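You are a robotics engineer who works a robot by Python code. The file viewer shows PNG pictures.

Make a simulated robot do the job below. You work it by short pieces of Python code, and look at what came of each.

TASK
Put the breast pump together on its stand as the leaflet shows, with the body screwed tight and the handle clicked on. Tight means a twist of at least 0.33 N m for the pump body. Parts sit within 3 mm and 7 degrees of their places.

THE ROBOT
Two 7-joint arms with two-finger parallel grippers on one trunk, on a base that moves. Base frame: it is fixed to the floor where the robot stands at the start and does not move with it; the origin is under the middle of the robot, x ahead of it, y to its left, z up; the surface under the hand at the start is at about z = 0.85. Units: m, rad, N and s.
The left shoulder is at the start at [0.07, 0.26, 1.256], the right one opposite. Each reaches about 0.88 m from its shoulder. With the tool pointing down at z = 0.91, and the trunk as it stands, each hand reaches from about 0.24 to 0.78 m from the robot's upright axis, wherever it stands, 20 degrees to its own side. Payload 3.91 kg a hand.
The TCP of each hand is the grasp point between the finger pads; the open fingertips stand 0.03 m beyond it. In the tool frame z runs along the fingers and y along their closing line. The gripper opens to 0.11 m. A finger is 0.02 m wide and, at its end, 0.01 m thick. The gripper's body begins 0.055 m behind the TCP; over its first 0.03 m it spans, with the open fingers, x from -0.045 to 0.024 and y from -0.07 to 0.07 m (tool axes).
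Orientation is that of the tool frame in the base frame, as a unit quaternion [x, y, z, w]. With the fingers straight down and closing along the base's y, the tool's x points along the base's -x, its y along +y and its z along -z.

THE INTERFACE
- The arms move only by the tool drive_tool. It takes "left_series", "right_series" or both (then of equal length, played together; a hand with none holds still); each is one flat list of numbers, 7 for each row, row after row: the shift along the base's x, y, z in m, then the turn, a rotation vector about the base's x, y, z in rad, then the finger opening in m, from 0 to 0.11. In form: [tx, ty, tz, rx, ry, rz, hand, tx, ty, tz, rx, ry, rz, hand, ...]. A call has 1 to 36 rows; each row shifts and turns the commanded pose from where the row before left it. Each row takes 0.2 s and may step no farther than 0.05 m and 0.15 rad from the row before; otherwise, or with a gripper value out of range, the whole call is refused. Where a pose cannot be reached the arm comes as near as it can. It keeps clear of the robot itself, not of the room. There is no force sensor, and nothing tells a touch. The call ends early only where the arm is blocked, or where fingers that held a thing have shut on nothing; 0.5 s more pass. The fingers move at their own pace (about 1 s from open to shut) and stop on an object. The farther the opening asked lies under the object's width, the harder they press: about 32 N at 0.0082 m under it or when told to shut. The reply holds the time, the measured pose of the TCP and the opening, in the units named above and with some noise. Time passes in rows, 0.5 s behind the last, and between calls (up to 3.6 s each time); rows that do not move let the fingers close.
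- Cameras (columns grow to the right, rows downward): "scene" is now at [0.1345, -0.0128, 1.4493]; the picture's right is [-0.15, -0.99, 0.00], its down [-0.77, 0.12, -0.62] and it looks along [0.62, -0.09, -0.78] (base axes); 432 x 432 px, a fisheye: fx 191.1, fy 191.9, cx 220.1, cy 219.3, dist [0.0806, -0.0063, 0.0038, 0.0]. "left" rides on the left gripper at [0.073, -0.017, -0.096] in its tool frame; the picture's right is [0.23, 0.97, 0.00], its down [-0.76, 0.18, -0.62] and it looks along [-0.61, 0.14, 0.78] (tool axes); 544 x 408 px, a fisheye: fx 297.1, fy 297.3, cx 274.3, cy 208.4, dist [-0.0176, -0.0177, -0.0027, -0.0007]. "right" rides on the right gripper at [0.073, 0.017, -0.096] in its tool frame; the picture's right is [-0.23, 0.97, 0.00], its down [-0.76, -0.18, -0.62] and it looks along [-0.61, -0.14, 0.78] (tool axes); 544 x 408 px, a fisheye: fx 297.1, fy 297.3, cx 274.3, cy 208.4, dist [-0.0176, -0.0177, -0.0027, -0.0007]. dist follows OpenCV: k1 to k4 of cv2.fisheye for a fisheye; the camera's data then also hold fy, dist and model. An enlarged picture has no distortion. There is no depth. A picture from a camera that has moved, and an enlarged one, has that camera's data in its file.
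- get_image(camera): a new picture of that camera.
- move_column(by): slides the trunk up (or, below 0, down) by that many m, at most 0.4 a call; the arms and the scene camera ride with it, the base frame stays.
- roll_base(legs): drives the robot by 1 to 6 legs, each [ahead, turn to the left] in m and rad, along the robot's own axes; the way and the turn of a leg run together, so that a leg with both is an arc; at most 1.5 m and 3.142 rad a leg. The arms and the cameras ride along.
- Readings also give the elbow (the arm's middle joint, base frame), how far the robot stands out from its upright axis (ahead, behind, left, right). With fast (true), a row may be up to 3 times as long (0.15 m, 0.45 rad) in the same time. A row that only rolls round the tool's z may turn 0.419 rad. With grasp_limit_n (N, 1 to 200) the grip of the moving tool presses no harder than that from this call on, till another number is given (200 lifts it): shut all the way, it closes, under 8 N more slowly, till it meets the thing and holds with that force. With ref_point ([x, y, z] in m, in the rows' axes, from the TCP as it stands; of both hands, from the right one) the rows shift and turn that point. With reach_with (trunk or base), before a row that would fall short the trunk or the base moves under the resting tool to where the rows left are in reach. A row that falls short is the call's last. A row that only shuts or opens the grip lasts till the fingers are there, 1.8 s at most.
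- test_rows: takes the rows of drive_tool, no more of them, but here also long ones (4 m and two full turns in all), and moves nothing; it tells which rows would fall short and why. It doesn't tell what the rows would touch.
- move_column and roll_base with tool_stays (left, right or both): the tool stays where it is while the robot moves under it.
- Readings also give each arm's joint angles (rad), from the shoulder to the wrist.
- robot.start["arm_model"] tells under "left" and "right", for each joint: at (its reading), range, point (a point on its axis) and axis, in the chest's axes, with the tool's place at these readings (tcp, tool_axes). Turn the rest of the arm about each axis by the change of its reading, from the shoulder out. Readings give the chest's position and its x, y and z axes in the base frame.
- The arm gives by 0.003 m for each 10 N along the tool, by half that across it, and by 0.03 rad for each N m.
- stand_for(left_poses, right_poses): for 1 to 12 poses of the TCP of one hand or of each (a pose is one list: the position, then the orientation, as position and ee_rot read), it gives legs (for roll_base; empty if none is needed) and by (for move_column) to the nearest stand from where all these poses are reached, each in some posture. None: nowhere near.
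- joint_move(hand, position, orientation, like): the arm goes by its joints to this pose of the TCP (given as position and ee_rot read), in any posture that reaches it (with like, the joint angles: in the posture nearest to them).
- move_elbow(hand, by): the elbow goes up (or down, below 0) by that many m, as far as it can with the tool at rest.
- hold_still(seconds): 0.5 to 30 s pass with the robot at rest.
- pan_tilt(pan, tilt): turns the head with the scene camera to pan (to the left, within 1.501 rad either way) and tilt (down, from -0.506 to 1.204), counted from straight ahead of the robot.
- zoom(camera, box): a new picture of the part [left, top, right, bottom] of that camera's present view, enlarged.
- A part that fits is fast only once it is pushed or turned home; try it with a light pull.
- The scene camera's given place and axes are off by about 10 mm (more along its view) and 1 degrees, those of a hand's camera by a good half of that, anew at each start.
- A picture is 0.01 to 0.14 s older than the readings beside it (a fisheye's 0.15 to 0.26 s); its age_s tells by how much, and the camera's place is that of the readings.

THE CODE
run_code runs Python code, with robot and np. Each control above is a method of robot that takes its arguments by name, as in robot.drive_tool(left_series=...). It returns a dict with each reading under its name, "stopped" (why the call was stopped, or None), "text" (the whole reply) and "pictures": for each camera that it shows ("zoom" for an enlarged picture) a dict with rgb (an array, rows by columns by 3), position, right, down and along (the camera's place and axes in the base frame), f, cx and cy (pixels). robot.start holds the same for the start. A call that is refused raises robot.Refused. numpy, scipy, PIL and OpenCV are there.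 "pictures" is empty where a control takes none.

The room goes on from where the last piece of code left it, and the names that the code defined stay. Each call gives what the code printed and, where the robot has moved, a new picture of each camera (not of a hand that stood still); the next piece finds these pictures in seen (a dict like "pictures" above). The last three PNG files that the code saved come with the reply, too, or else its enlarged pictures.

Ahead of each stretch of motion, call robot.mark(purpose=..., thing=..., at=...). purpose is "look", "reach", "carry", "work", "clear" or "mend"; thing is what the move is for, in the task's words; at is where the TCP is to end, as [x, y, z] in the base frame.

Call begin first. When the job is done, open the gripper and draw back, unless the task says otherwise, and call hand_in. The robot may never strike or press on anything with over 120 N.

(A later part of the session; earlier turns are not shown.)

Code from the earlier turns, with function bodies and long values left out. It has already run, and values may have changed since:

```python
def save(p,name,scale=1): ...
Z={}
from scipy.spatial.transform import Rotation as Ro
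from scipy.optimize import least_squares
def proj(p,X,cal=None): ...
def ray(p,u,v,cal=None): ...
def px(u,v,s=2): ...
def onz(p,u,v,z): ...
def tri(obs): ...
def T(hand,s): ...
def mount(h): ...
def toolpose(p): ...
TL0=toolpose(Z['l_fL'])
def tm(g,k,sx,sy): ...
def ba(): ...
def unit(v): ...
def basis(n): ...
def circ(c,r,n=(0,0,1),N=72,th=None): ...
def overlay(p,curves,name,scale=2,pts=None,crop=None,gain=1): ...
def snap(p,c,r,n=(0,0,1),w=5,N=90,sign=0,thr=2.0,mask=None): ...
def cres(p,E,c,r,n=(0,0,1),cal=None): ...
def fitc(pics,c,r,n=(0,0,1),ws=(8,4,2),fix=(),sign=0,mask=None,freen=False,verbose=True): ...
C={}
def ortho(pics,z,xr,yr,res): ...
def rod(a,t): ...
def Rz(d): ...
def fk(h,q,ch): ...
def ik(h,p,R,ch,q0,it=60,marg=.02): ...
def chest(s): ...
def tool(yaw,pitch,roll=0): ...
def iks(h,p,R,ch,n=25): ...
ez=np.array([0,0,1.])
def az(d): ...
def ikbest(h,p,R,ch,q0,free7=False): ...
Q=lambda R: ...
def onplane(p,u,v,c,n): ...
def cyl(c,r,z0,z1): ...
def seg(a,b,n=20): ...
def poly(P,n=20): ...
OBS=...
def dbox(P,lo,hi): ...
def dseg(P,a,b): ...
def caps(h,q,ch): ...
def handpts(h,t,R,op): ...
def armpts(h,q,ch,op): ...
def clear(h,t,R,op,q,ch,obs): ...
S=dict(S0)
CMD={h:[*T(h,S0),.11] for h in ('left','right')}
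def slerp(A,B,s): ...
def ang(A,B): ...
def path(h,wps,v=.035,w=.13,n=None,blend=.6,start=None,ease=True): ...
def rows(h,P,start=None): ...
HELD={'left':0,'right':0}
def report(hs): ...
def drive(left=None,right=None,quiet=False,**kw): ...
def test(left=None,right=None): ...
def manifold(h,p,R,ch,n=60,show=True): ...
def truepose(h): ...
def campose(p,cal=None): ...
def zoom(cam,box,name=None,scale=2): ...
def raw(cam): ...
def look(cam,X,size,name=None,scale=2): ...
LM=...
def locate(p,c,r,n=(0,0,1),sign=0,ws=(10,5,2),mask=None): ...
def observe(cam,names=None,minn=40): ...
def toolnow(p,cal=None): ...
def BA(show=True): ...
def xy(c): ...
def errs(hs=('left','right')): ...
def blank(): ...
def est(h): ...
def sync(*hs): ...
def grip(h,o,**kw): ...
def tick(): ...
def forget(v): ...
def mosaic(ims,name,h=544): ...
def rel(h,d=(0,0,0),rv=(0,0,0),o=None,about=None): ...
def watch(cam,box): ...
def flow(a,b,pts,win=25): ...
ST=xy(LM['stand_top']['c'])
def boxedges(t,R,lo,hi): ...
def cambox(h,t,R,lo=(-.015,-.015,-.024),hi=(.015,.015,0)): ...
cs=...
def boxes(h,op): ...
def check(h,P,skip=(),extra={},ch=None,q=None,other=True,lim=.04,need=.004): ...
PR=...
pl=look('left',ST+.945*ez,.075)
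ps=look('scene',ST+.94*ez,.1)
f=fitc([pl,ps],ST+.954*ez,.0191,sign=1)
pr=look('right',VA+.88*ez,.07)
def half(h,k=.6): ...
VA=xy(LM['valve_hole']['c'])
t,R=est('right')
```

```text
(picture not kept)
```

```python
NK=LM['neck']['c'].copy();AX=xy(NK)
grip('right',.006);HELD['right']=.015
for k in('valve_disc','valve_hole'): LM[k]['live']=False
PR=path('right',[(VA+.96*ez,None,None),(VA*.6+AX*.4+1.03*ez,tool(5,90),None),(AX+1.04*ez,tool(35,90),None),(AX+.999*ez,None,None)],v=.03,blend=.45)
check('right',PR)
robot.mark(purpose='carry',thing='valve',at=(AX+.987*ez).tolist())
drive(right=PR)
LM['neck']['live']=False
for c in ('left','right','scene'): observe(c)
BA(False);errs()
t,R=est('right');v=t+R@[-.0002,0,.0317]
pr=look('right',v,.07);pl=look('left',AX+.96*ez,.075);ps=look('scene',AX+.96*ez,.08)
f=fitc([pr,pl,ps],v,.0206,ws=(10,4,2));n=fitc([pl,ps,pr],NK,.0209,ws=(4,2),fix=(2,3))
mosaic([overlay(p,[circ(f['c'],f['r']),circ(NK,.0209)],None) for p in (pr,pl,ps)],'a.png',480)
```

```text
right [ 0.6197 -0.0769  0.908 ] err mm [-0.1 -0.2 -0.5] rot [ 0.      0.     -0.0032] open 0.0148 q [1.726, 0.599, -2.162, 1.822, -1.049, 0.007, 0.405] elbow [0.5813, -0.2788, 1.2905]
right 15 rows; ik err 0.0001 [ 1.83 -0.1  -2.16  1.14 -1.1   0.48 -0.55] elbow [ 0.53 -0.03  1.34] {'other': (0.0161, 'body', 14), 'table': (0.0373, 'hand', 0)}
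right [0.6337 0.1893 0.9991] err mm [2.4 1.1 0.1] rot [ 0.0013  0.0025 -0.0053] open 0.0148 q [1.836, -0.103, -2.182, 1.138, -1.08, 0.499, -0.539] elbow [0.5307, -0.025, 1.3392]
left shield_top:ok [-0.6 -0.5  1. ] n63 m0.23; shield_rim:ok [-0.9  0.7 -1.3] n51 m0.24; dia_rim:no; cush_rim:ok [-0.8 -0.4  1.3] n61 m0.11; cap:ok [0.2 0.  0.2] n90 m0.37
right shield_top:ok [ 0.   0.9 -1.1] n61 m0.22; shield_rim:ok [ 0.1  1.1 -1. ] n54 m0.56; dia_rim:ok [-0.2  1.  -0.9] n86 m0.31; body_top:ok [ 0.   0.5 -1.4] n90 m0.27; cush_hole:no [-0.7  0.9 -0.9] n18 m0.16; cush_rim:no [ 0.1  0.8 -1.3] n38 m0.05
scene shield_top:ok [0.1 0.7 0. ] n86 m0.26; shield_rim:ok [-0.1  0.8 -0.1] n74 m0.18; dia_rim:ok [-0.1  0.8 -0.1] n90 m0.13; body_top:ok [ 0.3  0.6 -0.1] n89 m0.11; cush_hole:ok [ 0.   0.7 -0.2] n90 m0.13; cush_rim:ok [ 0.   0.6 -0.2] n84 m0.08; cap:no [-0.3 -0.1 -0.3] n26 m0.15
left vis [0.1, -2.1, -0.3] [1.2, -4.1, 3.2] cam [-0.5, -1.9, 0.7] [-0.1, -4.2, 3.0] read [-0.6, -1.7, 0.7] [-0.1, -2.5, 0.8] fk [-0.4, -2.5, -0.1] [-0.7, -3.5, 1.0]
right vis [1.8, 0.6, 0.3] [-0.7, 2.0, -4.2] cam [1.7, 1.0, -0.9] [-0.2, 1.9, -4.0] read [2.4, 1.1, 0.1] [1.3, 2.5, -5.3] fk [2.3, -0.2, -1.4] [0.4, 0.3, -5.0]
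c [0.6318 0.1879 0.967 ] r 0.0205  n [50, 37, 39] med 0.51
c [0.6312 0.1881 0.9531] r 0.0209  n [53, 45, 45] med 0.35
at 29 s; pictures: scene, right, a.png
```

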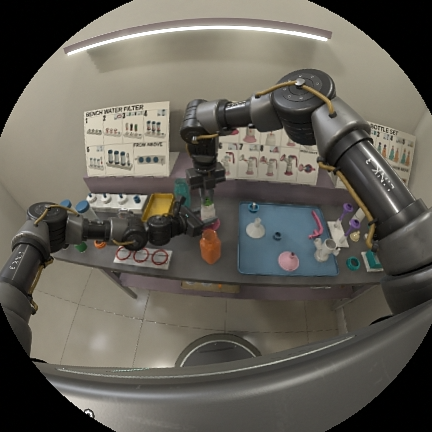

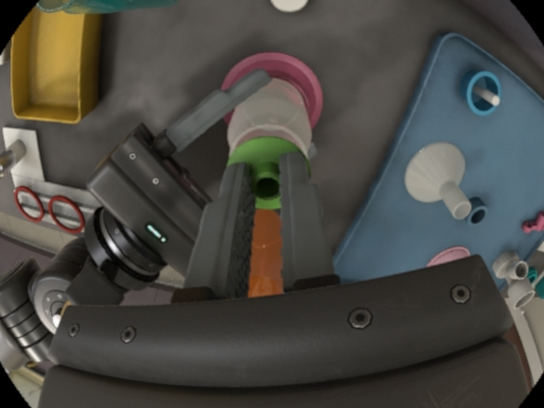

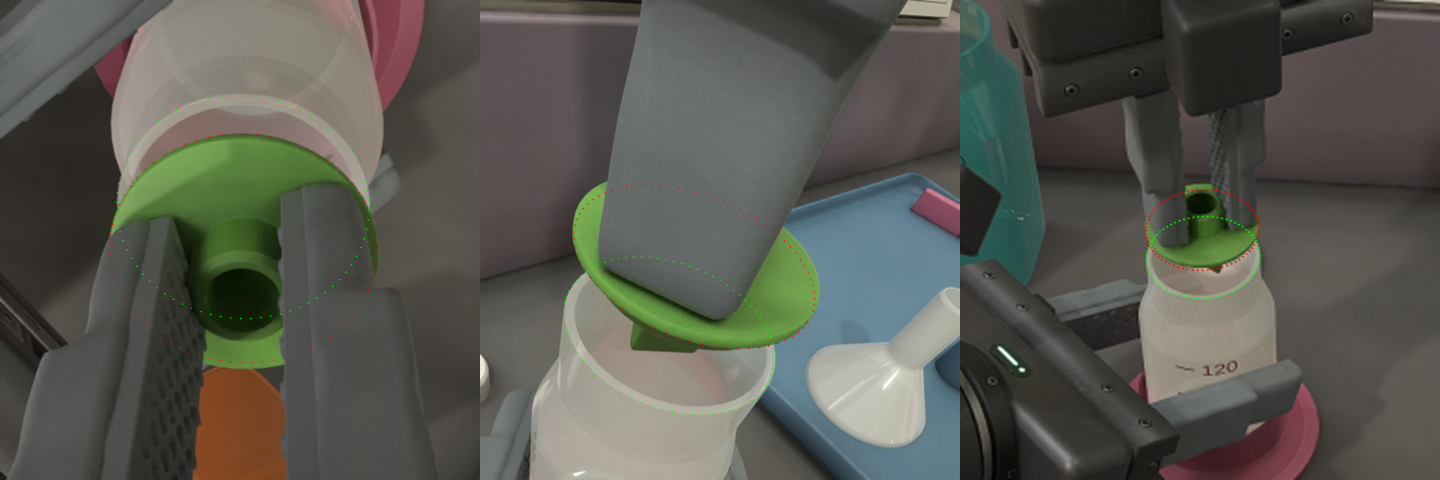

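```python
f2=fitc([pr,pl,ps],f['c'],.0206,ws=(5,3,2),freen=True)
d=xy(NK-f2['c']);print(d)
a=rel('right',d-.005*ez)
PR=path('right',[a,(a[0]-.0105*ez,None,None)],v=.005,blend=.2)
drive(right=PR)
for c in ('left','right','scene'): observe(c)
BA(False);errs()
pr=look('right',NK,.07);pl=look('left',AX+.955*ez,.075);ps=look('scene',AX+.96*ez,.08)
f=fitc([pr,pl,ps],NK+.002*ez,.0206,ws=(6,4,2),freen=True)
mosaic([overlay(p,[circ(f['c'],f['r'],f['n'])],None) for p in (pr,pl,ps)],'a.png',480)
```

```text
c [0.6319 0.1879 0.9673] r 0.0206 [-0.007   0.018   0.9998] n [49, 36, 51] med 0.54
[-0.0007  0.0003  0.    ]
right [0.6304 0.189  0.9861] err mm [-0.2  0.5  2.6] rot [0.0019 0.0006 0.0029] open 0.0148 q [1.831, -0.11, -2.218, 1.152, -1.031, 0.503, -0.515] elbow [0.5303, -0.0234, 1.3337]
left shield_top:ok [-0.4 -0.5  1. ] n58 m0.19; shield_rim:no [-1.  -0.  -0.3] n34 m0.35; dia_rim:no [-0.3 -0.6  0.7] n26 m0.09; cush_rim:ok [-0.5 -0.4  1.2] n60 m0.11; cap:ok [ 0.1 -0.3  0.1] n90 m0.35
right shield_top:ok [ 0.4  0.3 -0.5] n61 m0.24; shield_rim:ok [ 0.4  0.4 -0.5] n53 m0.54; dia_rim:ok [ 0.   0.6 -0.5] n86 m0.16; body_top:ok [ 1.7 -0.2 -0.9] n90 m0.25; cush_hole:no [-1.8  1.1 -0.2] n23 m0.36; cush_rim:no [ 1.2 -0.2 -0.6] n20 m0.06
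scene shield_top:ok [0.1 0.1 0.1] n80 m0.27; shield_rim:ok [-0.   0.2 -0. ] n73 m0.18; dia_rim:ok [-0.   0.2 -0. ] n90 m0.17; body_top:ok [-0.  -0.1  0. ] n89 m0.13; cush_hole:ok [-0.  0. -0.] n90 m0.16; cush_rim:ok [-0.  0. -0.] n84 m0.08; cap:ok [ 0.2 -1.2 -0.2] n41 m0.33
left vis [-0.3, -2.0, -0.2] [2.9, -3.7, 2.6] cam [-0.8, -2.1, 0.6] [1.5, -3.6, 2.8] read [-0.9, -1.9, 0.6] [2.6, -3.4, 0.3] fk [-0.9, -2.3, 2.7] [1.4, -4.0, 1.7]
right vis [0.5, -0.3, 2.2] [0.3, -0.1, -1.5] cam [0.3, -0.5, 1.5] [1.0, 0.7, 2.1] read [-0.2, 0.5, 2.6] [1.9, 0.6, 2.9] fk [-0.3, -0.1, 5.5] [2.3, 2.3, 2.7]
c [0.6301 0.1878 0.9544] r 0.0209 [-0.0129 -0.0351  0.9993] n [38, 30, 63] med 0.25
at 30 s; pictures: scene, right, a.png
```

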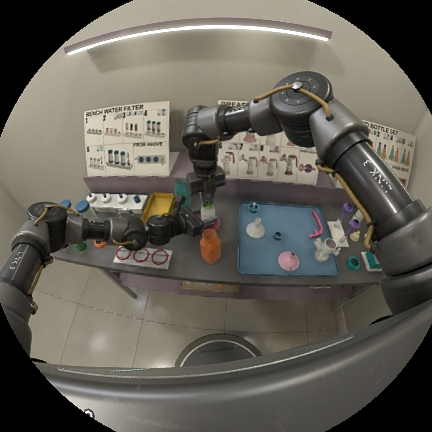

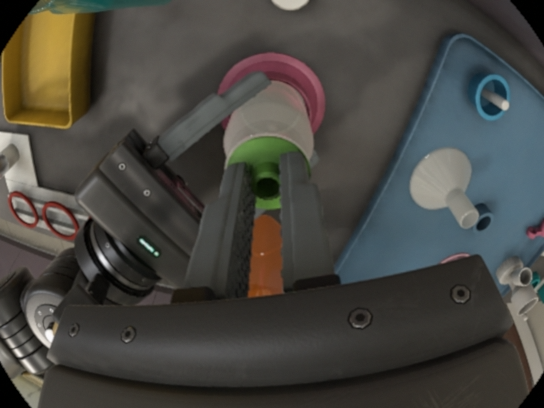

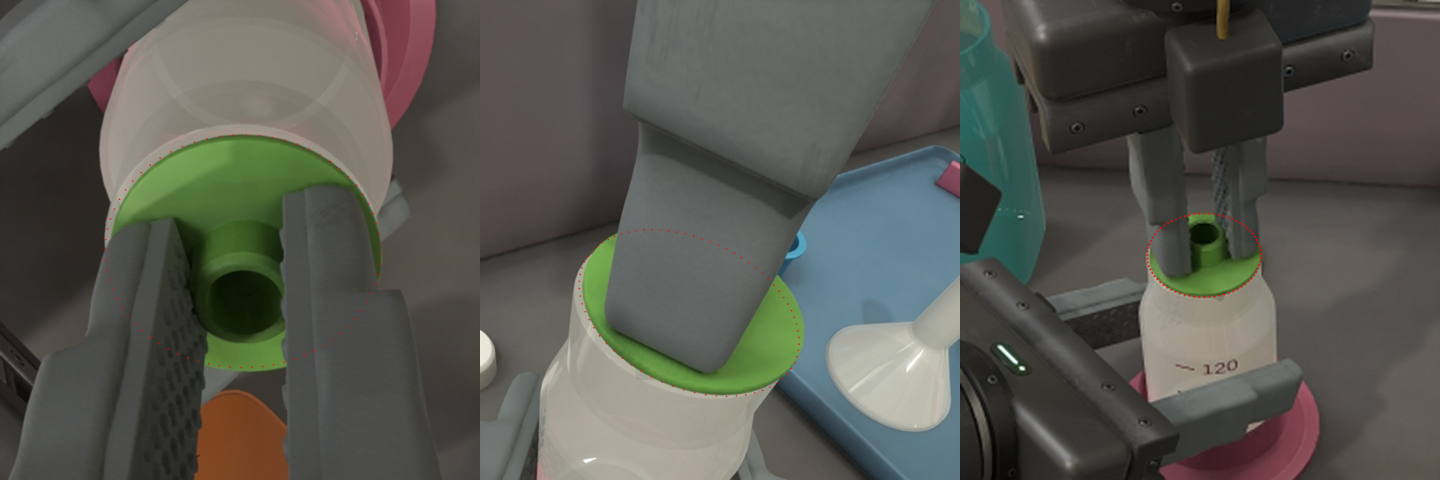

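```python
BO=xy(LM['body_top']['c']);HELD['right']=0
OBS['body']=np.r_[cyl(BO,.026,.853,.872),cyl(BO,.0215,.905,.937),cyl(BO-.032*az(53),.004,.92,.944)]
OBS['pump']=np.r_[cyl(AX,.026,.88,.925),cyl(AX,.021,.93,.955)]
p=CMD['right'][0]
PR=path('right',[(p+.04*ez,None,.04),((AX+BO)/2+[.01,0,1.03],tool(45,90),.062),(BO+[0,.01,1.015],tool(53,90),None),(BO+.977*ez,None,None)],start=(p,CMD['right'][1],.028),blend=.45,v=.04)
check('right',PR,skip=['pump'])
robot.mark(purpose='clear',thing='valve',at=(p+.04*ez).tolist())
grip('right',.028,quiet=True)
robot.mark(purpose='reach',thing='pump body',at=(BO+.942*ez).tolist())
drive(right=PR)
for c in ('left','right','scene'): observe(c,[k for k in LM if not(c=='scene' and k=='cap')])
BA(False);errs()
pl=look('left',AX+.955*ez,.075);ps=look('scene',AX+.96*ez,.08);pr=look('right',BO+.915*ez,.12)
fv=fitc([pl,ps],NK+.001*ez,.0206,ws=(5,3,2),freen=True);fh=fitc([pl,ps],NK+.011*ez,.0055,ws=(5,3,2),sign=1)
mosaic([overlay(p,[circ(fv['c'],fv['r'],fv['n']),circ(fh['c'],fh['r'])],None) for p in (pl,ps)]+[overlay(pr,[circ(LM['body_top']['c'],.0215)],None)],'a.png',480)
```

```text
right 15 rows; ik err 0.0002 [ 1.99  1.1  -2.23  2.18 -1.24 -0.   -1.13] elbow [ 0.49 -0.45  1.32] {'body': (0.0138, 'tip-1', 14), 'other': (0.0151, 'body', 0)}
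right [ 0.5683 -0.2449  0.9751] err mm [ 0.1  0.3 -1.9] rot [0.0009 0.0027 0.0023] open 0.0631 q [2.033, 1.094, -2.283, 2.189, -1.211, 0.005, -1.126] elbow [0.4946, -0.4508, 1.3258]
left shield_top:ok [-0.6 -0.5  0.9] n63 m0.23; shield_rim:ok [-0.4 -0.8  1.1] n58 m0.30; dia_rim:ok [-0.2 -0.6  0.8] n74 m0.20; cush_rim:ok [-0.5 -0.3  1. ] n62 m0.09; cap:ok [ 0.2 -0.4  0.2] n90 m0.33
right body_top:ok [-0.2 -1.   0.4] n66 m0.27; cush_hole:ok [-0.2 -0.9 -0.3] n83 m0.34; cush_rim:ok [-0.1 -0.9 -0.3] n82 m0.12
scene shield_top:ok [0.1 0.3 0.1] n81 m0.35; shield_rim:ok [-0.   0.3 -0. ] n77 m0.20; dia_rim:ok [-0.   0.3 -0. ] n90 m0.10; body_top:ok [ 0.1  0.3 -0.1] n45 m0.22; cush_hole:ok [ 0.1  0.3 -0.1] n90 m0.18; cush_rim:ok [ 0.1  0.2 -0. ] n84 m0.08
left vis [-0.0, -2.1, -0.2] [0.8, -4.1, 3.3] cam [-0.5, -2.3, 0.7] [0.2, -4.1, 3.0] read [-0.6, -2.0, 0.7] [1.5, -3.1, 1.9] fk [-0.5, -1.0, 1.3] [-0.3, -3.4, 1.0]
right vis [-1.0, -0.2, -1.7] [3.5, 1.8, 3.0] cam [-1.1, -0.9, -1.5] [2.6, 1.1, 1.7] read [0.1, 0.3, -1.9] [0.9, 2.7, 2.3] fk [-1.0, 1.4, -0.0] [2.1, 3.1, 4.1]
c [0.6301 0.188  0.955 ] r 0.0206 [-0.02    0.0283  0.9994] n [73, 80] med 0.20
c [0.6304 0.1878 0.965 ] r 0.0055  n [17, 90] med 0.12
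at 34 s; pictures: scene, right, a.png
```

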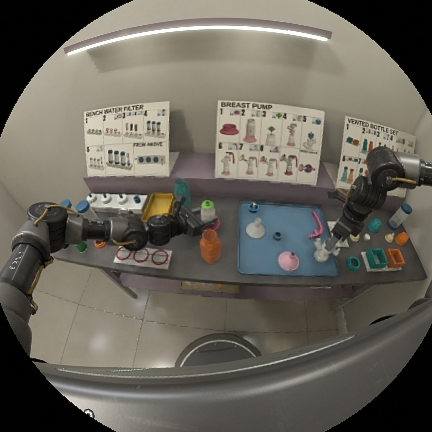

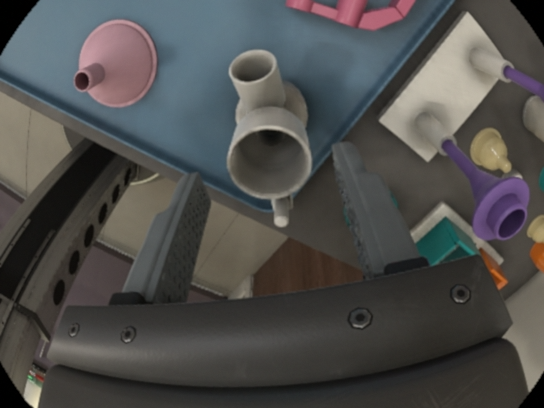

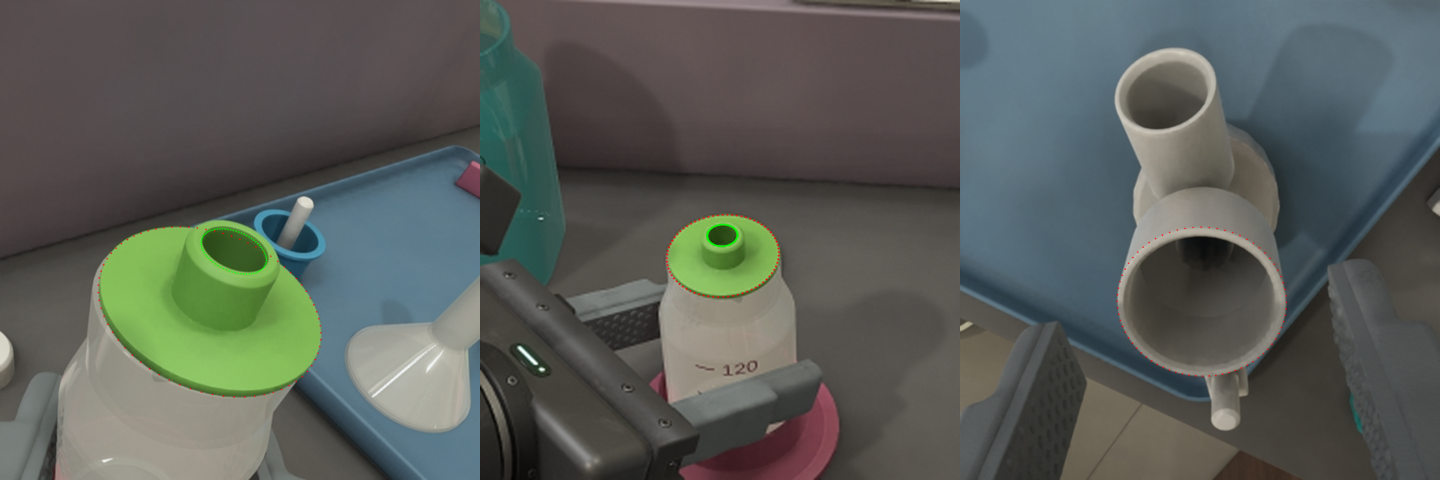

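```python
BT=LM['body_top']['c'].copy();BO=xy(BT);print(BT)
pp=look('right',C['port']['c'],.05)
fp=fitc([pp,Z['s_body'],Z['r_body'],Z['s_body2'],Z['r_handle2']],C['port']['c'],.0106,n=C['port']['n'],freen=True,sign=1,ws=(6,3,2))
d=fp['c']-BT;print('port',np.hypot(*d[:2]),d[2],np.degrees(np.arctan2(d[1],d[0])),np.degrees(np.arcsin(fp['n'][2])),np.degrees(np.arctan2(fp['n'][1],fp['n'][0])))
s=480/544;X,e=tri([(pr,px(1225-960,419,s)),(Z['s_body'],px(657,499)),(Z['r_body'],px(184,459)),(Z['s_body2'],px(768,644))]);d=X-BT;print('pin',e,np.hypot(*d[:2]),d[2],np.degrees(np.arctan2(d[1],d[0])))
X,e=tri([(Z['s_body'],px(681,557)),(Z['r_body'],px(110,452))]);d=X-BT;print('bracket',e,d@az(233),d@az(143),d[2])
Z['r_handle3']=zoom('right',[280,0,420,50])
half('right',.85)
PR=path('right',[(BO+.9425*ez,tool(53,90),None)],n=4)
drive(right=PR);observe('right',['body_top','cush_hole','cush_rim']);BA(False)
t,R=est('right');print('body top in tool',R.T@(LM['body_top']['c']-t))
cs=[circ(BO+z*ez,r) for z,r in ((.853,.0258),(.869,.0258),(.9366,.0215),(.909,.0215))]
mosaic([overlay(p,cs,None) for p in (Z['s_body'],Z['s_body2'])],'a.png',480)
```

```text
[ 0.5682 -0.2454  0.9372]
c [ 0.5951 -0.21    0.9081] r 0.0107 [0.5588 0.651  0.5137] n [31, 82, 73, 83, 37] med 0.30
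port 0.04453566182530091 -0.029134482583781818 52.787772586717 30.912884885537874 49.35645028864457
pin [0.0002 0.0003 0.0003 0.0004] 0.03211339107493673 0.006859023694596789 -127.98615776136202
bracket [0. 0.] 0.03998225168600313 -0.004876047594593649 -0.011780580171251387
right [ 0.5693 -0.2462  0.9435] err mm [ 1.1 -0.8  1. ] rot [0.0018 0.0009 0.0023] open 0.0631 q [1.892, 1.103, -2.218, 2.143, -1.19, -0.066, -1.166] elbow [0.501, -0.4525, 1.2989]
right body_top:ok [-0.2 -0.4  0.3] n66 m0.34; cush_hole:ok [-0.5 -0.5  0.1] n90 m0.23; cush_rim:ok [-0.5 -0.4  0.1] n83 m0.07
body top in tool [-0.0001 -0.0019  0.0062]
at 36 s; pictures: scene, right, a.png
```

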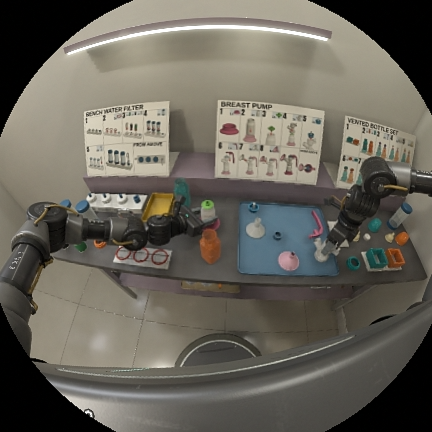

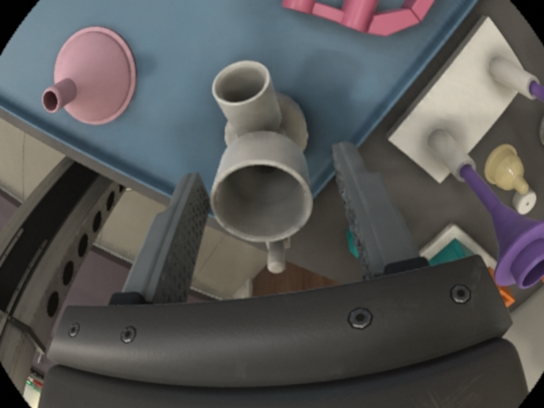

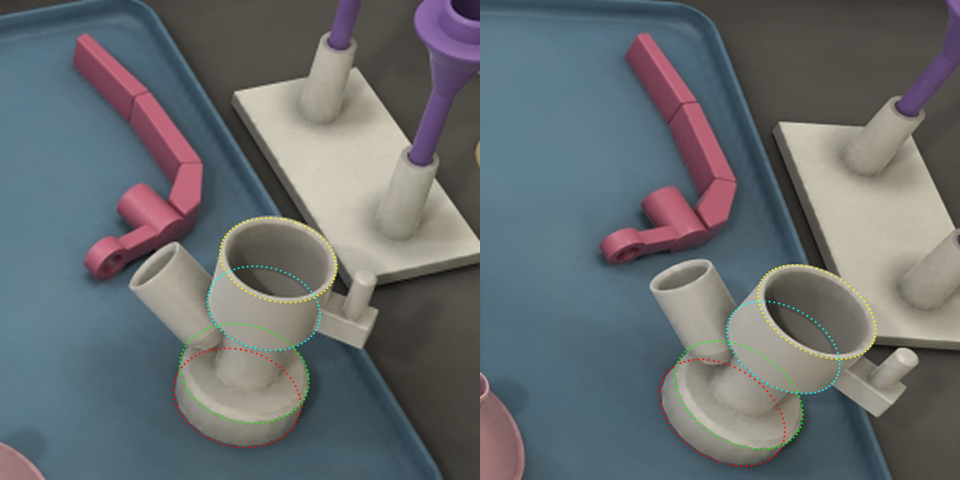

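```python
p=CMD['right'][0]-.0016*CMD['right'][1][:,1]
drive(right=[(p,CMD['right'][1],.052),(p,CMD['right'][1],.03)]);HELD['right']=.042
LM['body_top']['live']=False;OBS.pop('body')
AX=xy((NK+fv['c'])/2)
PR=path('right',[(BO+[0,.005,1.0],tool(58,90),None),(BO*.6+AX*.4+1.075*ez,tool(105,90),None),(AX+1.088*ez,tool(160,90),None),(AX+1.054*ez,tool(166,90),None)],v=.035,blend=.4)
check('right',PR,skip=['pump']);test(right=PR)
robot.mark(purpose='carry',thing='pump body',at=(AX+1.036*ez).tolist())
drive(right=PR)
def obsall():
    import io,contextlib
    with contextlib.redirect_stdout(io.StringIO()):
        for c in ('left','right','scene'): observe(c,[k for k in LM if not(c=='scene' and k=='cap')],minn=50)
    BA(False)
obsall();errs()
t,R=est('right');top=t+R[:,2]*.0062
pr=look('right',top-.035*ez,.12);pl=look('left',AX+.958*ez,.08);ps=look('scene',AX+.98*ez,.13)
f=fitc([pr],top,.0215,ws=(5,3,2),fix=(3,));print('in tool',R.T@(f['c']-t))
base=t+R@np.r_[(R.T@(f['c']-t))[:2],.0905];print('base',base)
cs=[circ(f['c'],.0215),circ(base,.0258),circ(fv['c'],.0206)]
mosaic([overlay(p,cs,None) for p in (pr,pl,ps)],'a.png')
```

```text
right [ 0.5687 -0.2439  0.9422] err mm [ 1.8  0.6 -0.3] rot [ 0.0027  0.0036 -0.0049] open 0.0423 q [1.89, 1.1, -2.217, 2.149, -1.189, -0.07, -1.148] elbow [0.5018, -0.452, 1.2974]
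right 19 rows; ik err 0.0001 [ 1.95 -0.1  -2.18  1.18 -1.1   0.59 -2.81] elbow [ 0.52 -0.03  1.38] {'other': (0.0377, 'fing1', 18)}
every row is in reach
right [0.6318 0.1869 1.0553] err mm [ 1.1 -1.2  1.3] rot [ 0.0074 -0.0049 -0.0001] open 0.0418 q [1.953, -0.091, -2.173, 1.187, -1.1, 0.578, -2.81] elbow [0.5203, -0.0332, 1.3778]
left vis [-0.0, -2.2, -0.1] [0.9, -4.1, 3.4] cam [-0.4, -2.2, 0.7] [0.0, -4.1, 2.9] read [-0.6, -2.0, 0.6] [1.5, -3.1, 1.9] fk [-0.8, -2.6, 0.2] [-0.4, -3.4, 1.0]
right vis [1.0, -1.3, 1.9] [4.5, -3.8, -2.5] cam [0.3, -1.7, 0.6] [7.2, -3.7, -1.3] read [1.1, -1.2, 1.3] [7.4, -4.9, -0.1] fk [0.3, -1.7, 1.3] [5.4, -5.9, -1.6]
c [0.6335 0.186  1.0476] r 0.0215  n [72] med 0.36
in tool [-0.002  -0.0003  0.008 ]
base [0.6339 0.1864 0.9652]
at 41 s; pictures: scene, right, a.png
```

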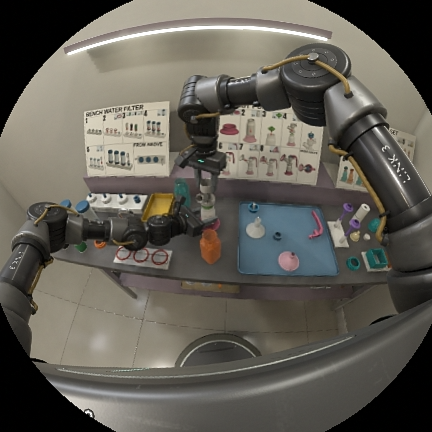

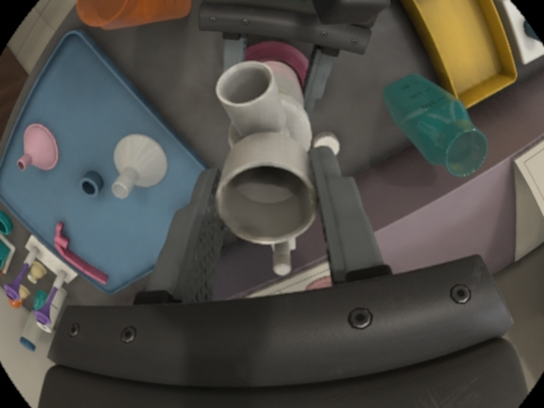

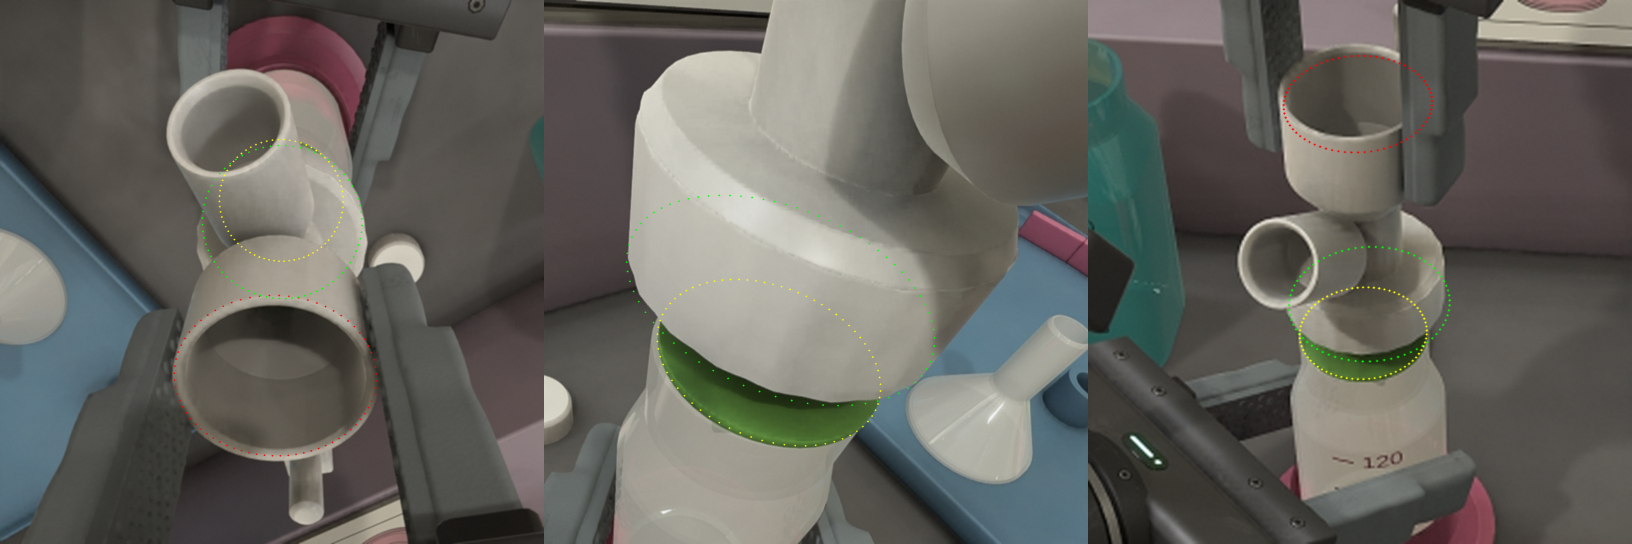

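```python
pr=look('right',top,.07);ps2=look('scene',top,.07);ps=look('scene',AX+.965*ez,.08)
f=fitc([pr,ps2],top,.0193,ws=(5,3,2),sign=1);print('in tool',R.T@(f['c']-t))
fo=fitc([pr,ps2],f['c'],.0215,ws=(3,2),sign=-1);print('in tool',R.T@(fo['c']-t))
b0=t+R[:,2]*.0905;print(b0)
def near(p,c,deg=85):
    o=campose(p)[0];d=unit(xy(o-c));return lambda X,u:unit(xy(X-c))@d>np.cos(np.radians(deg))
x=np.r_[b0,.0252]
for w in (12,6,4):
    Es=[snap(p,x[:3],x[3],w=w,N=180,sign=-1,mask=near(p,x[:3],dg)) for p,dg in ((pl,72),(ps,88))]
    s=least_squares(lambda y:np.r_[cres(pl,Es[0],y[:3],y[3])/3,cres(ps,Es[1],y[:3],y[3]),(y[2]-b0[2])/.0005],x,loss='cauchy',x_scale=.001);x=s.x
print('collar',x,np.median(abs(s.fun)));COL=x.copy()
fv2=fitc([pl,ps],fv['c']-.0005*ez,.0206,ws=(4,2),fix=(2,3))
cs=[circ(f['c'],f['r']),circ(x[:3],x[3]),circ(NK,.0209)]
mosaic([overlay(p,cs,None) for p in (pr,pl,ps)],'a.png',480)
```

```text
c [0.6325 0.187  1.0492] r 0.0193  n [52, 11] med 0.28
in tool [-0.0007  0.0004  0.0065]
c [0.6326 0.1869 1.0498] r 0.0215  n [15, 7] med 0.34
in tool [-0.0009  0.0004  0.0058]
[0.632  0.1872 0.9652]
collar [0.6339 0.1877 0.9674 0.0252] 0.27780016294279397
c [0.6299 0.1879 0.9545] r 0.0206  n [40, 48] med 0.55
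at 41 s; pictures: a.png
```

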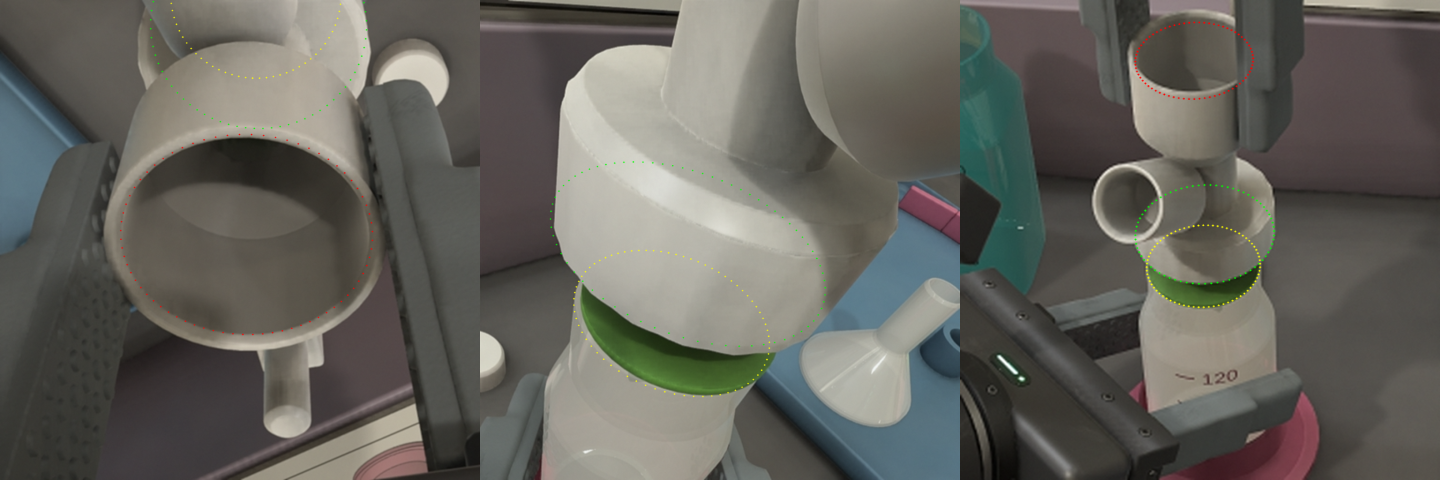

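```python
a=rel('right',[-.0011,.0006,-.007],[-.002,.002,0])
PR=path('right',[a,(a[0]-.011*ez,None,None)],v=.005,blend=.2)
drive(right=PR);obsall();errs()
def bodyshow(name='a.png'):
    global pr,pl,ps
    t,R=est('right');top=t+R@[-.0007,.0003,.0062];base=t+R@[-.0007,.0003,.0905];print('top',top,'base',base)
    pr=look('right',top,.1);pl=look('left',AX+.95*ez,.085);ps=look('scene',AX+.98*ez,.14)
    cs=[circ(top,.0215,-R[:,2]),circ(base,.0252,-R[:,2])]
    mosaic([overlay(p,cs,None) for p in (pr,pl,ps)],name,440)
bodyshow()
```

```text
right [0.6296 0.1893 1.0368] err mm [0.  0.6 0.8] rot [-0.0017  0.0005  0.0018] open 0.0418 q [1.92, -0.106, -2.189, 1.166, -1.087, 0.571, -2.812] elbow [0.5225, -0.0263, 1.3692]
left vis [-0.5, -1.8, 0.4] [-1.2, -3.3, 3.6] cam [-0.3, -1.8, 0.6] [-1.3, -3.7, 3.7] read [-0.5, -1.6, 0.6] [-0.1, -2.5, 0.8] fk [-0.8, -2.4, 0.2] [-1.2, -2.9, 1.4]
right vis [1.5, -0.3, 1.2] [-0.2, 2.6, -1.0] cam [1.7, -0.8, 1.3] [-0.0, 3.0, -1.0] read [0.0, 0.6, 0.8] [-1.7, 0.5, 1.8] fk [0.6, 0.2, 1.3] [-0.2, -0.3, 0.1]
top [0.6313 0.1888 1.0309] base [0.631  0.1886 0.9466]
at 42 s; pictures: scene, right, a.png
```

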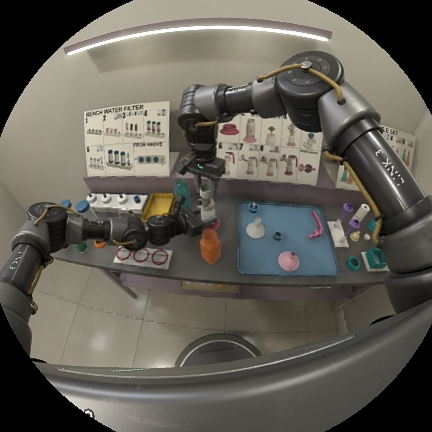

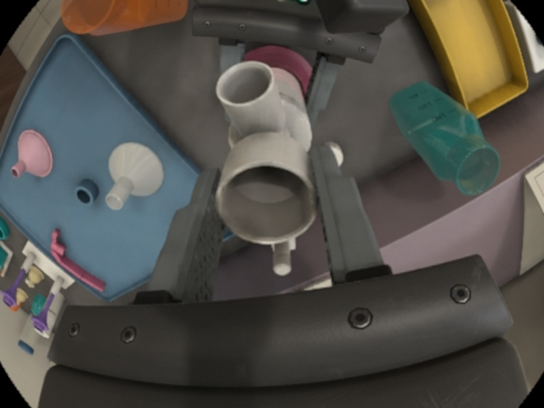

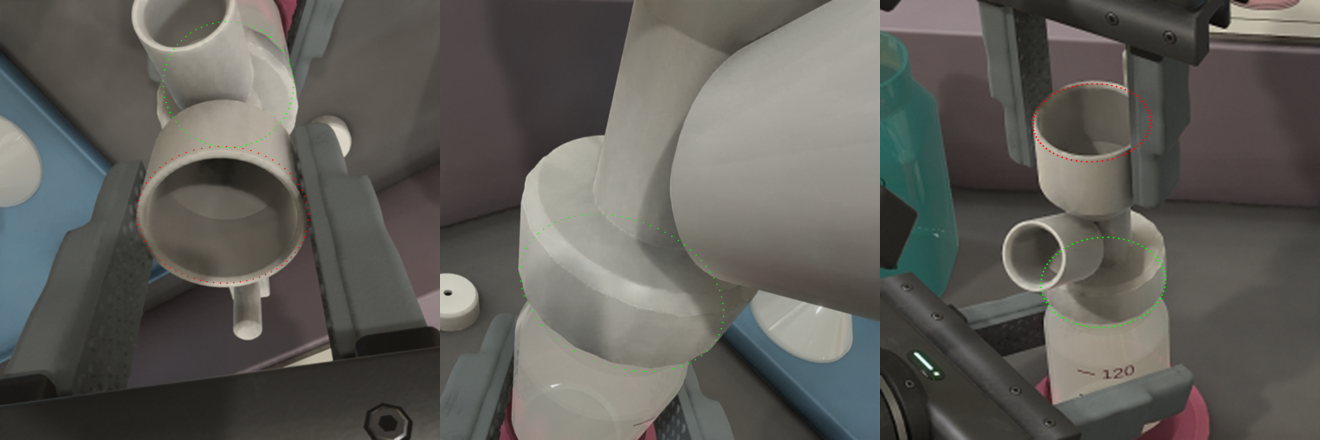

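```python
robot.mark(purpose='work',thing='pump body',at=(AX+1.03*ez).tolist())
grip('left',.04,grasp_limit_n=18,quiet=True)
def screw(deg,dz,step=8.2,first=0):
    n=int(np.ceil(abs(deg)/step));p,R,o=CMD['right'];c=p+R@[-.0007,.0003,0];P=[]
    for k in range(1,n+1):
        M=Rz(-deg*k/n);P.append((c+M@(p-c)+ez*(dz*k/n+first*min(1,k/2)),M@R,o))
    return P
def sense():
    obsall()
    for h in('left','right'):
        t,R=toolnow(raw(h));print(h,'z %.4f'%est(h)[0][2],'dev mm',((t-CMD[h][0])*1e3).round(1),'mrad',(Ro.from_matrix(R@CMD[h][1].T).as_rotvec()*1e3).round(1))
    print('yaw',np.degrees(np.arctan2(*CMD['right'][1][[1,0],0])).round(1))
drive(right=screw(80,-.0005,first=-.004));sense();bodyshow()
```

```text
right [0.6293 0.1896 1.0358] err mm [-0.8  0.1  4.3] rot [-0.0015  0.0005  0.0019] open 0.0418 q [1.847, -0.082, -2.033, 1.103, -1.255, 0.464, -1.527] elbow [0.5324, -0.0275, 1.3464]
left z 0.9064 dev mm [-0.5 -1.9 -0.6] mrad [-1.6 -6.3  2.4]
right z 1.0358 dev mm [ 1.4 -0.6  4.3] mrad [ 2.3 -0.8  2.1]
yaw 86.0
top [0.6311 0.1884 1.0296] base [0.6309 0.1887 0.9453]
at 45 s; pictures: scene, right, a.png
```

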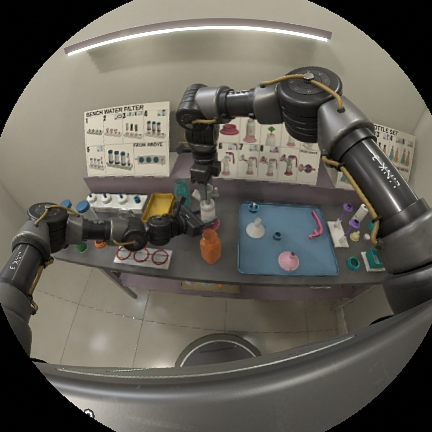

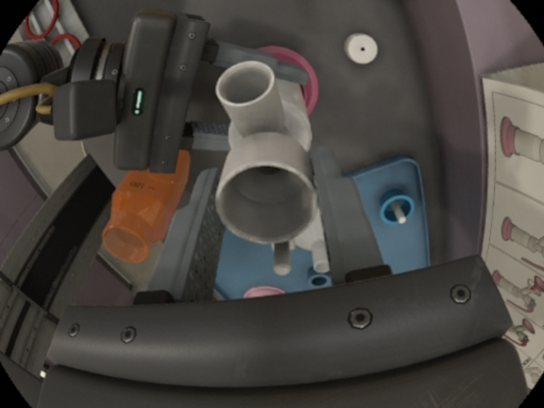

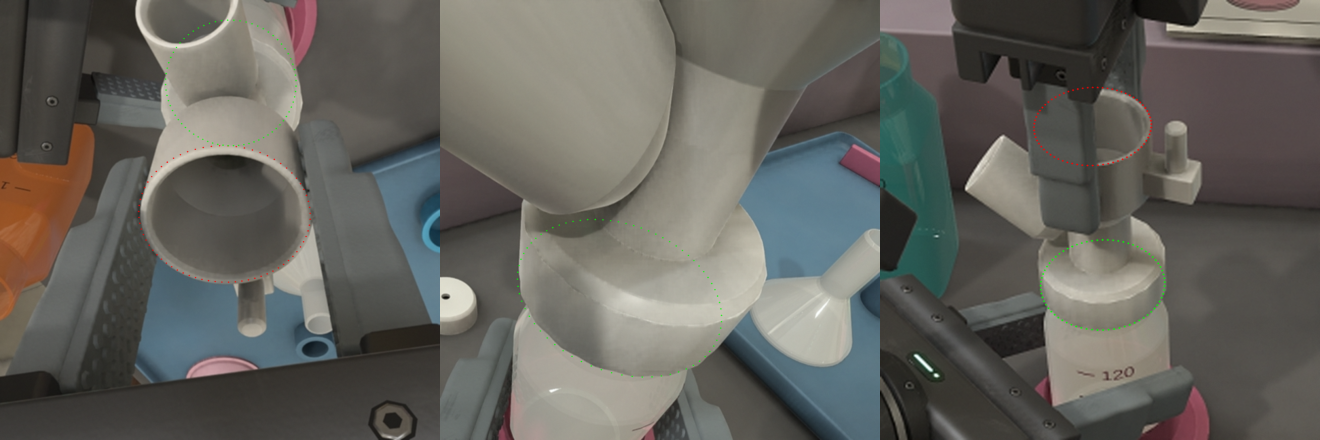

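```python
def marks(): return look('scene',AX+.925*ez,.11)
m0=marks();l0=zoom('left',[190,40,400,290])
drive(right=screw(100,-.0005));sense()
m1=marks();l1=zoom('left',[190,40,400,290]);mosaic([m0['rgb'],m1['rgb'],l0['rgb'],l1['rgb']],'a.png',380)
```

```text
right [0.6294 0.1892 1.0362] err mm [-1.7  0.3  5.2] rot [-0.0025 -0.002  -0.0002] open 0.0418 q [1.84, -0.079, -2.021, 1.1, -1.265, 0.449, 0.213] elbow [0.5335, -0.0284, 1.3453]
left z 0.9063 dev mm [-0.4 -1.7 -0.6] mrad [-3.  -4.4  2.6]
right z 1.0350 dev mm [ 0.5 -0.6  3.5] mrad [-2.1  0.3  6.5]
yaw -14.0
at 48 s; pictures: scene, right, a.png
```

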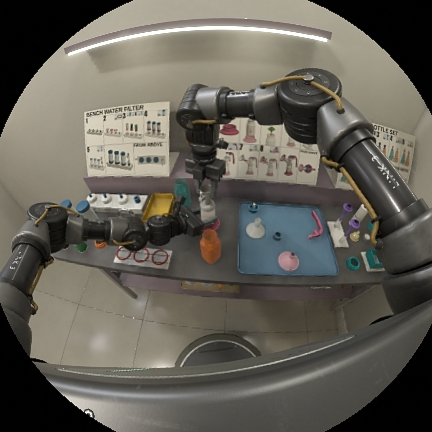

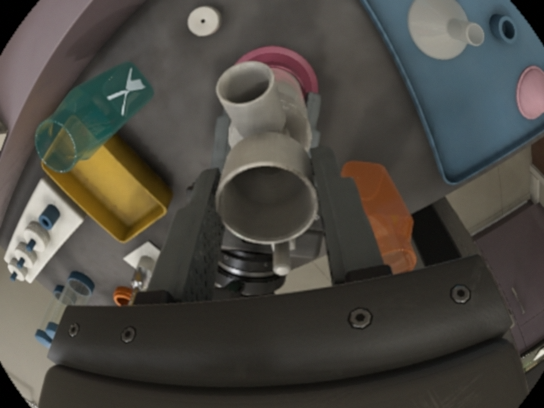

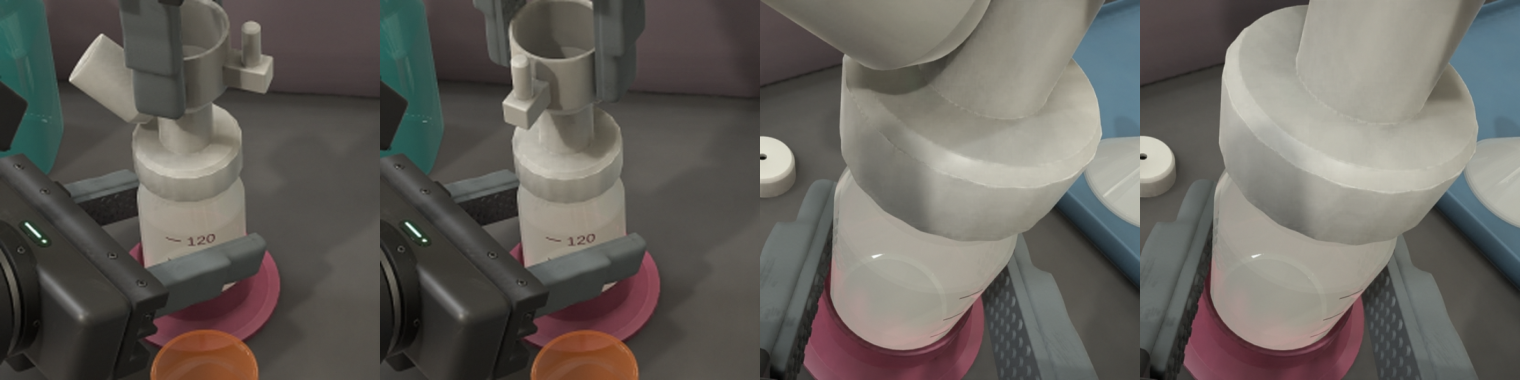

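```python
Lref=l0
def collarz(p):
    """height of the collar's lower edge, as seen from the hand that holds the bottle"""
    q={**Lref,'rgb':p['rgb']};q.pop('sm',None);z=collarz.z;c=np.array([.6309,.1886,0])
    for w in (12,6,4):
        E=snap(q,c+z*ez,.0250,w=w,N=240,mask=near(q,c,55),thr=1)
        z=least_squares(lambda y:cres(q,E,c+y[0]*ez,.0250),[z],loss='cauchy',f_scale=2,x_scale=.001).x[0]
    collarz.z=z;return round(z,5)
collarz.z=.9455
print(collarz(l0),collarz(l1))
drive(right=screw(101,-.0004));sense()
m2=marks();l2=zoom('left',[190,40,400,290]);print(collarz(l2));mosaic([m2['rgb'],l2['rgb']],'a.png',380)
```

```text
0.94569 0.94456
right [0.6303 0.1884 1.034 ] err mm [0.  0.4 3.4] rot [-0.0021  0.0011  0.0016] open 0.0418 q [1.838, -0.08, -2.019, 1.1, -1.271, 0.449, 1.974] elbow [0.531, -0.0321, 1.3438]
left z 0.9064 dev mm [-0.2 -1.7 -0.5] mrad [-1.9 -5.5  2.2]
right z 1.0333 dev mm [0.5 0.4 2.3] mrad [-2.7  0.6  4.3]
yaw -115.0
0.94342
at 51 s; pictures: scene, right, a.png
```

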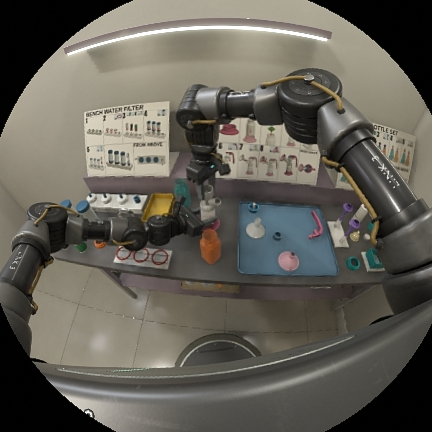

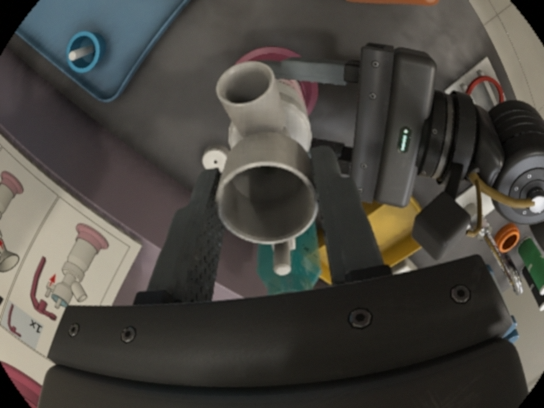

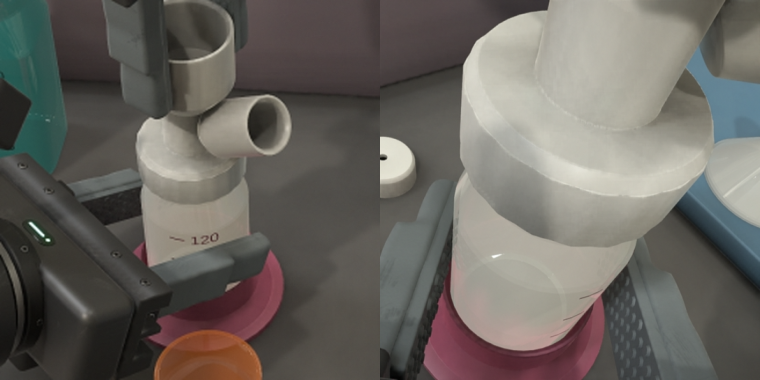

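```python
drive(right=screw(48,.0005));sense()
m3=marks();l3=zoom('left',[190,40,400,290]);print(collarz(l3));mosaic([m3['rgb'],l3['rgb']],'a.png',380)
```

```text
right [0.6301 0.1885 1.0335] err mm [0.4 0.2 2.4] rot [0.0005 0.001  0.0024] open 0.0418 q [1.822, -0.077, -1.986, 1.084, -1.302, 0.426, 2.791] elbow [0.5358, -0.0314, 1.3388]
left z 0.9065 dev mm [-0.2 -1.8 -0.5] mrad [-1.4 -3.6  1.4]
right z 1.0328 dev mm [2.1 0.1 0.9] mrad [1.7 3.6 0.7]
yaw -163.0
0.94284
at 53 s; pictures: scene, right, a.png
```

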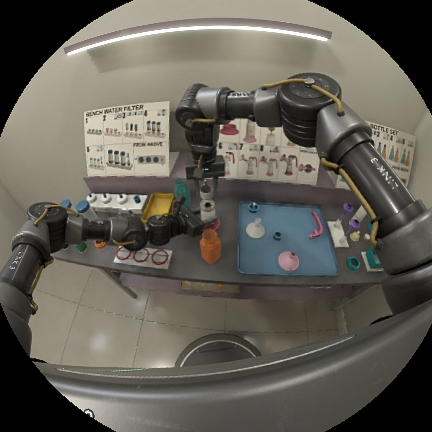

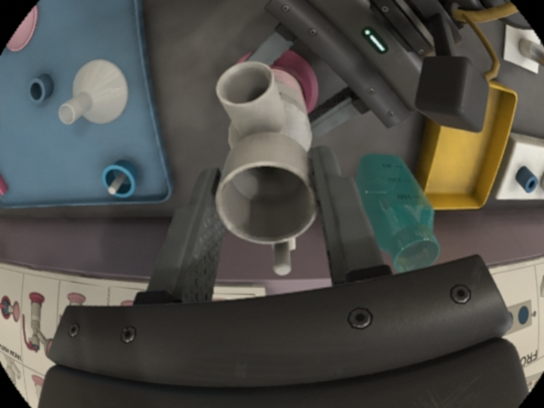

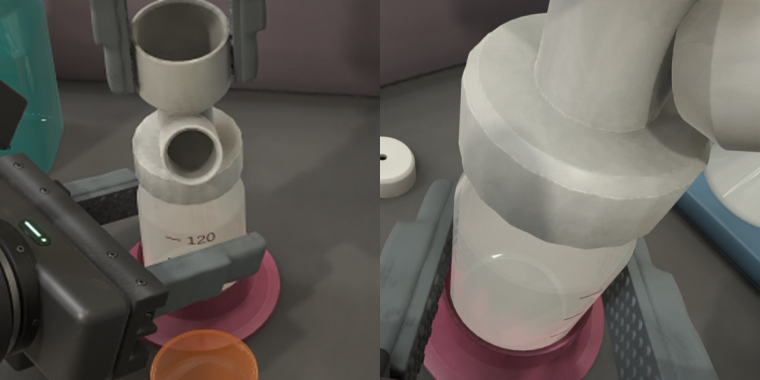

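```python
p,R,_=CMD['right'];HELD['right']=0
P=[(p,R,.058)]+path('right',[(p+.039*ez,None,None)],start=(p,R,.058),n=3)
sp=np.ones(18);sp[[0,-1]]=.4;sp[[1,-2]]=.75
for a in np.cumsum(sp)/sp.sum()*331: P.append((P[-1][0],Rz(a)@R,.058))
P+=path('right',[(p+[.0003,0,.0015],None,None)],start=P[-1],n=4)
robot.mark(purpose='reach',thing='pump body',at=P[-1][0].tolist())
drive(right=P);sense()
t,R=est('right');pr=look('right',t+.006*R[:,2],.1);ps=look('scene',t+.006*R[:,2],.1)
f=fitc([pr,ps],AX+1.027*ez,.0193,ws=(5,3,2),sign=1);print('in tool',R.T@(f['c']-t))
l4=zoom('left',[190,40,400,290]);print(collarz(l4))
mosaic([overlay(p,[circ(f['c'],f['r'])],None) for p in (pr,ps)],'a.png',400)
```

```text
right [0.6292 0.1884 1.034 ] err mm [-0.8  0.1  1.4] rot [ 0.0017 -0.0059  0.0051] open 0.0578 q [1.993, -0.141, -2.367, 1.244, -0.852, 0.649, -2.697] elbow [0.5092, -0.0212, 1.388]
left z 0.9064 dev mm [-0.2 -1.5 -0.6] mrad [-2.3 -4.5  2.8]
right z 1.0340 dev mm [ 0.9 -0.4  1.5] mrad [-0.8 -3.7  2.4]
yaw 168.0
c [0.6297 0.1888 1.0275] r 0.0194  n [74, 73] med 0.40
in tool [0.0007 0.0007 0.0065]
0.94273
at 59 s; pictures: scene, right, a.png
```

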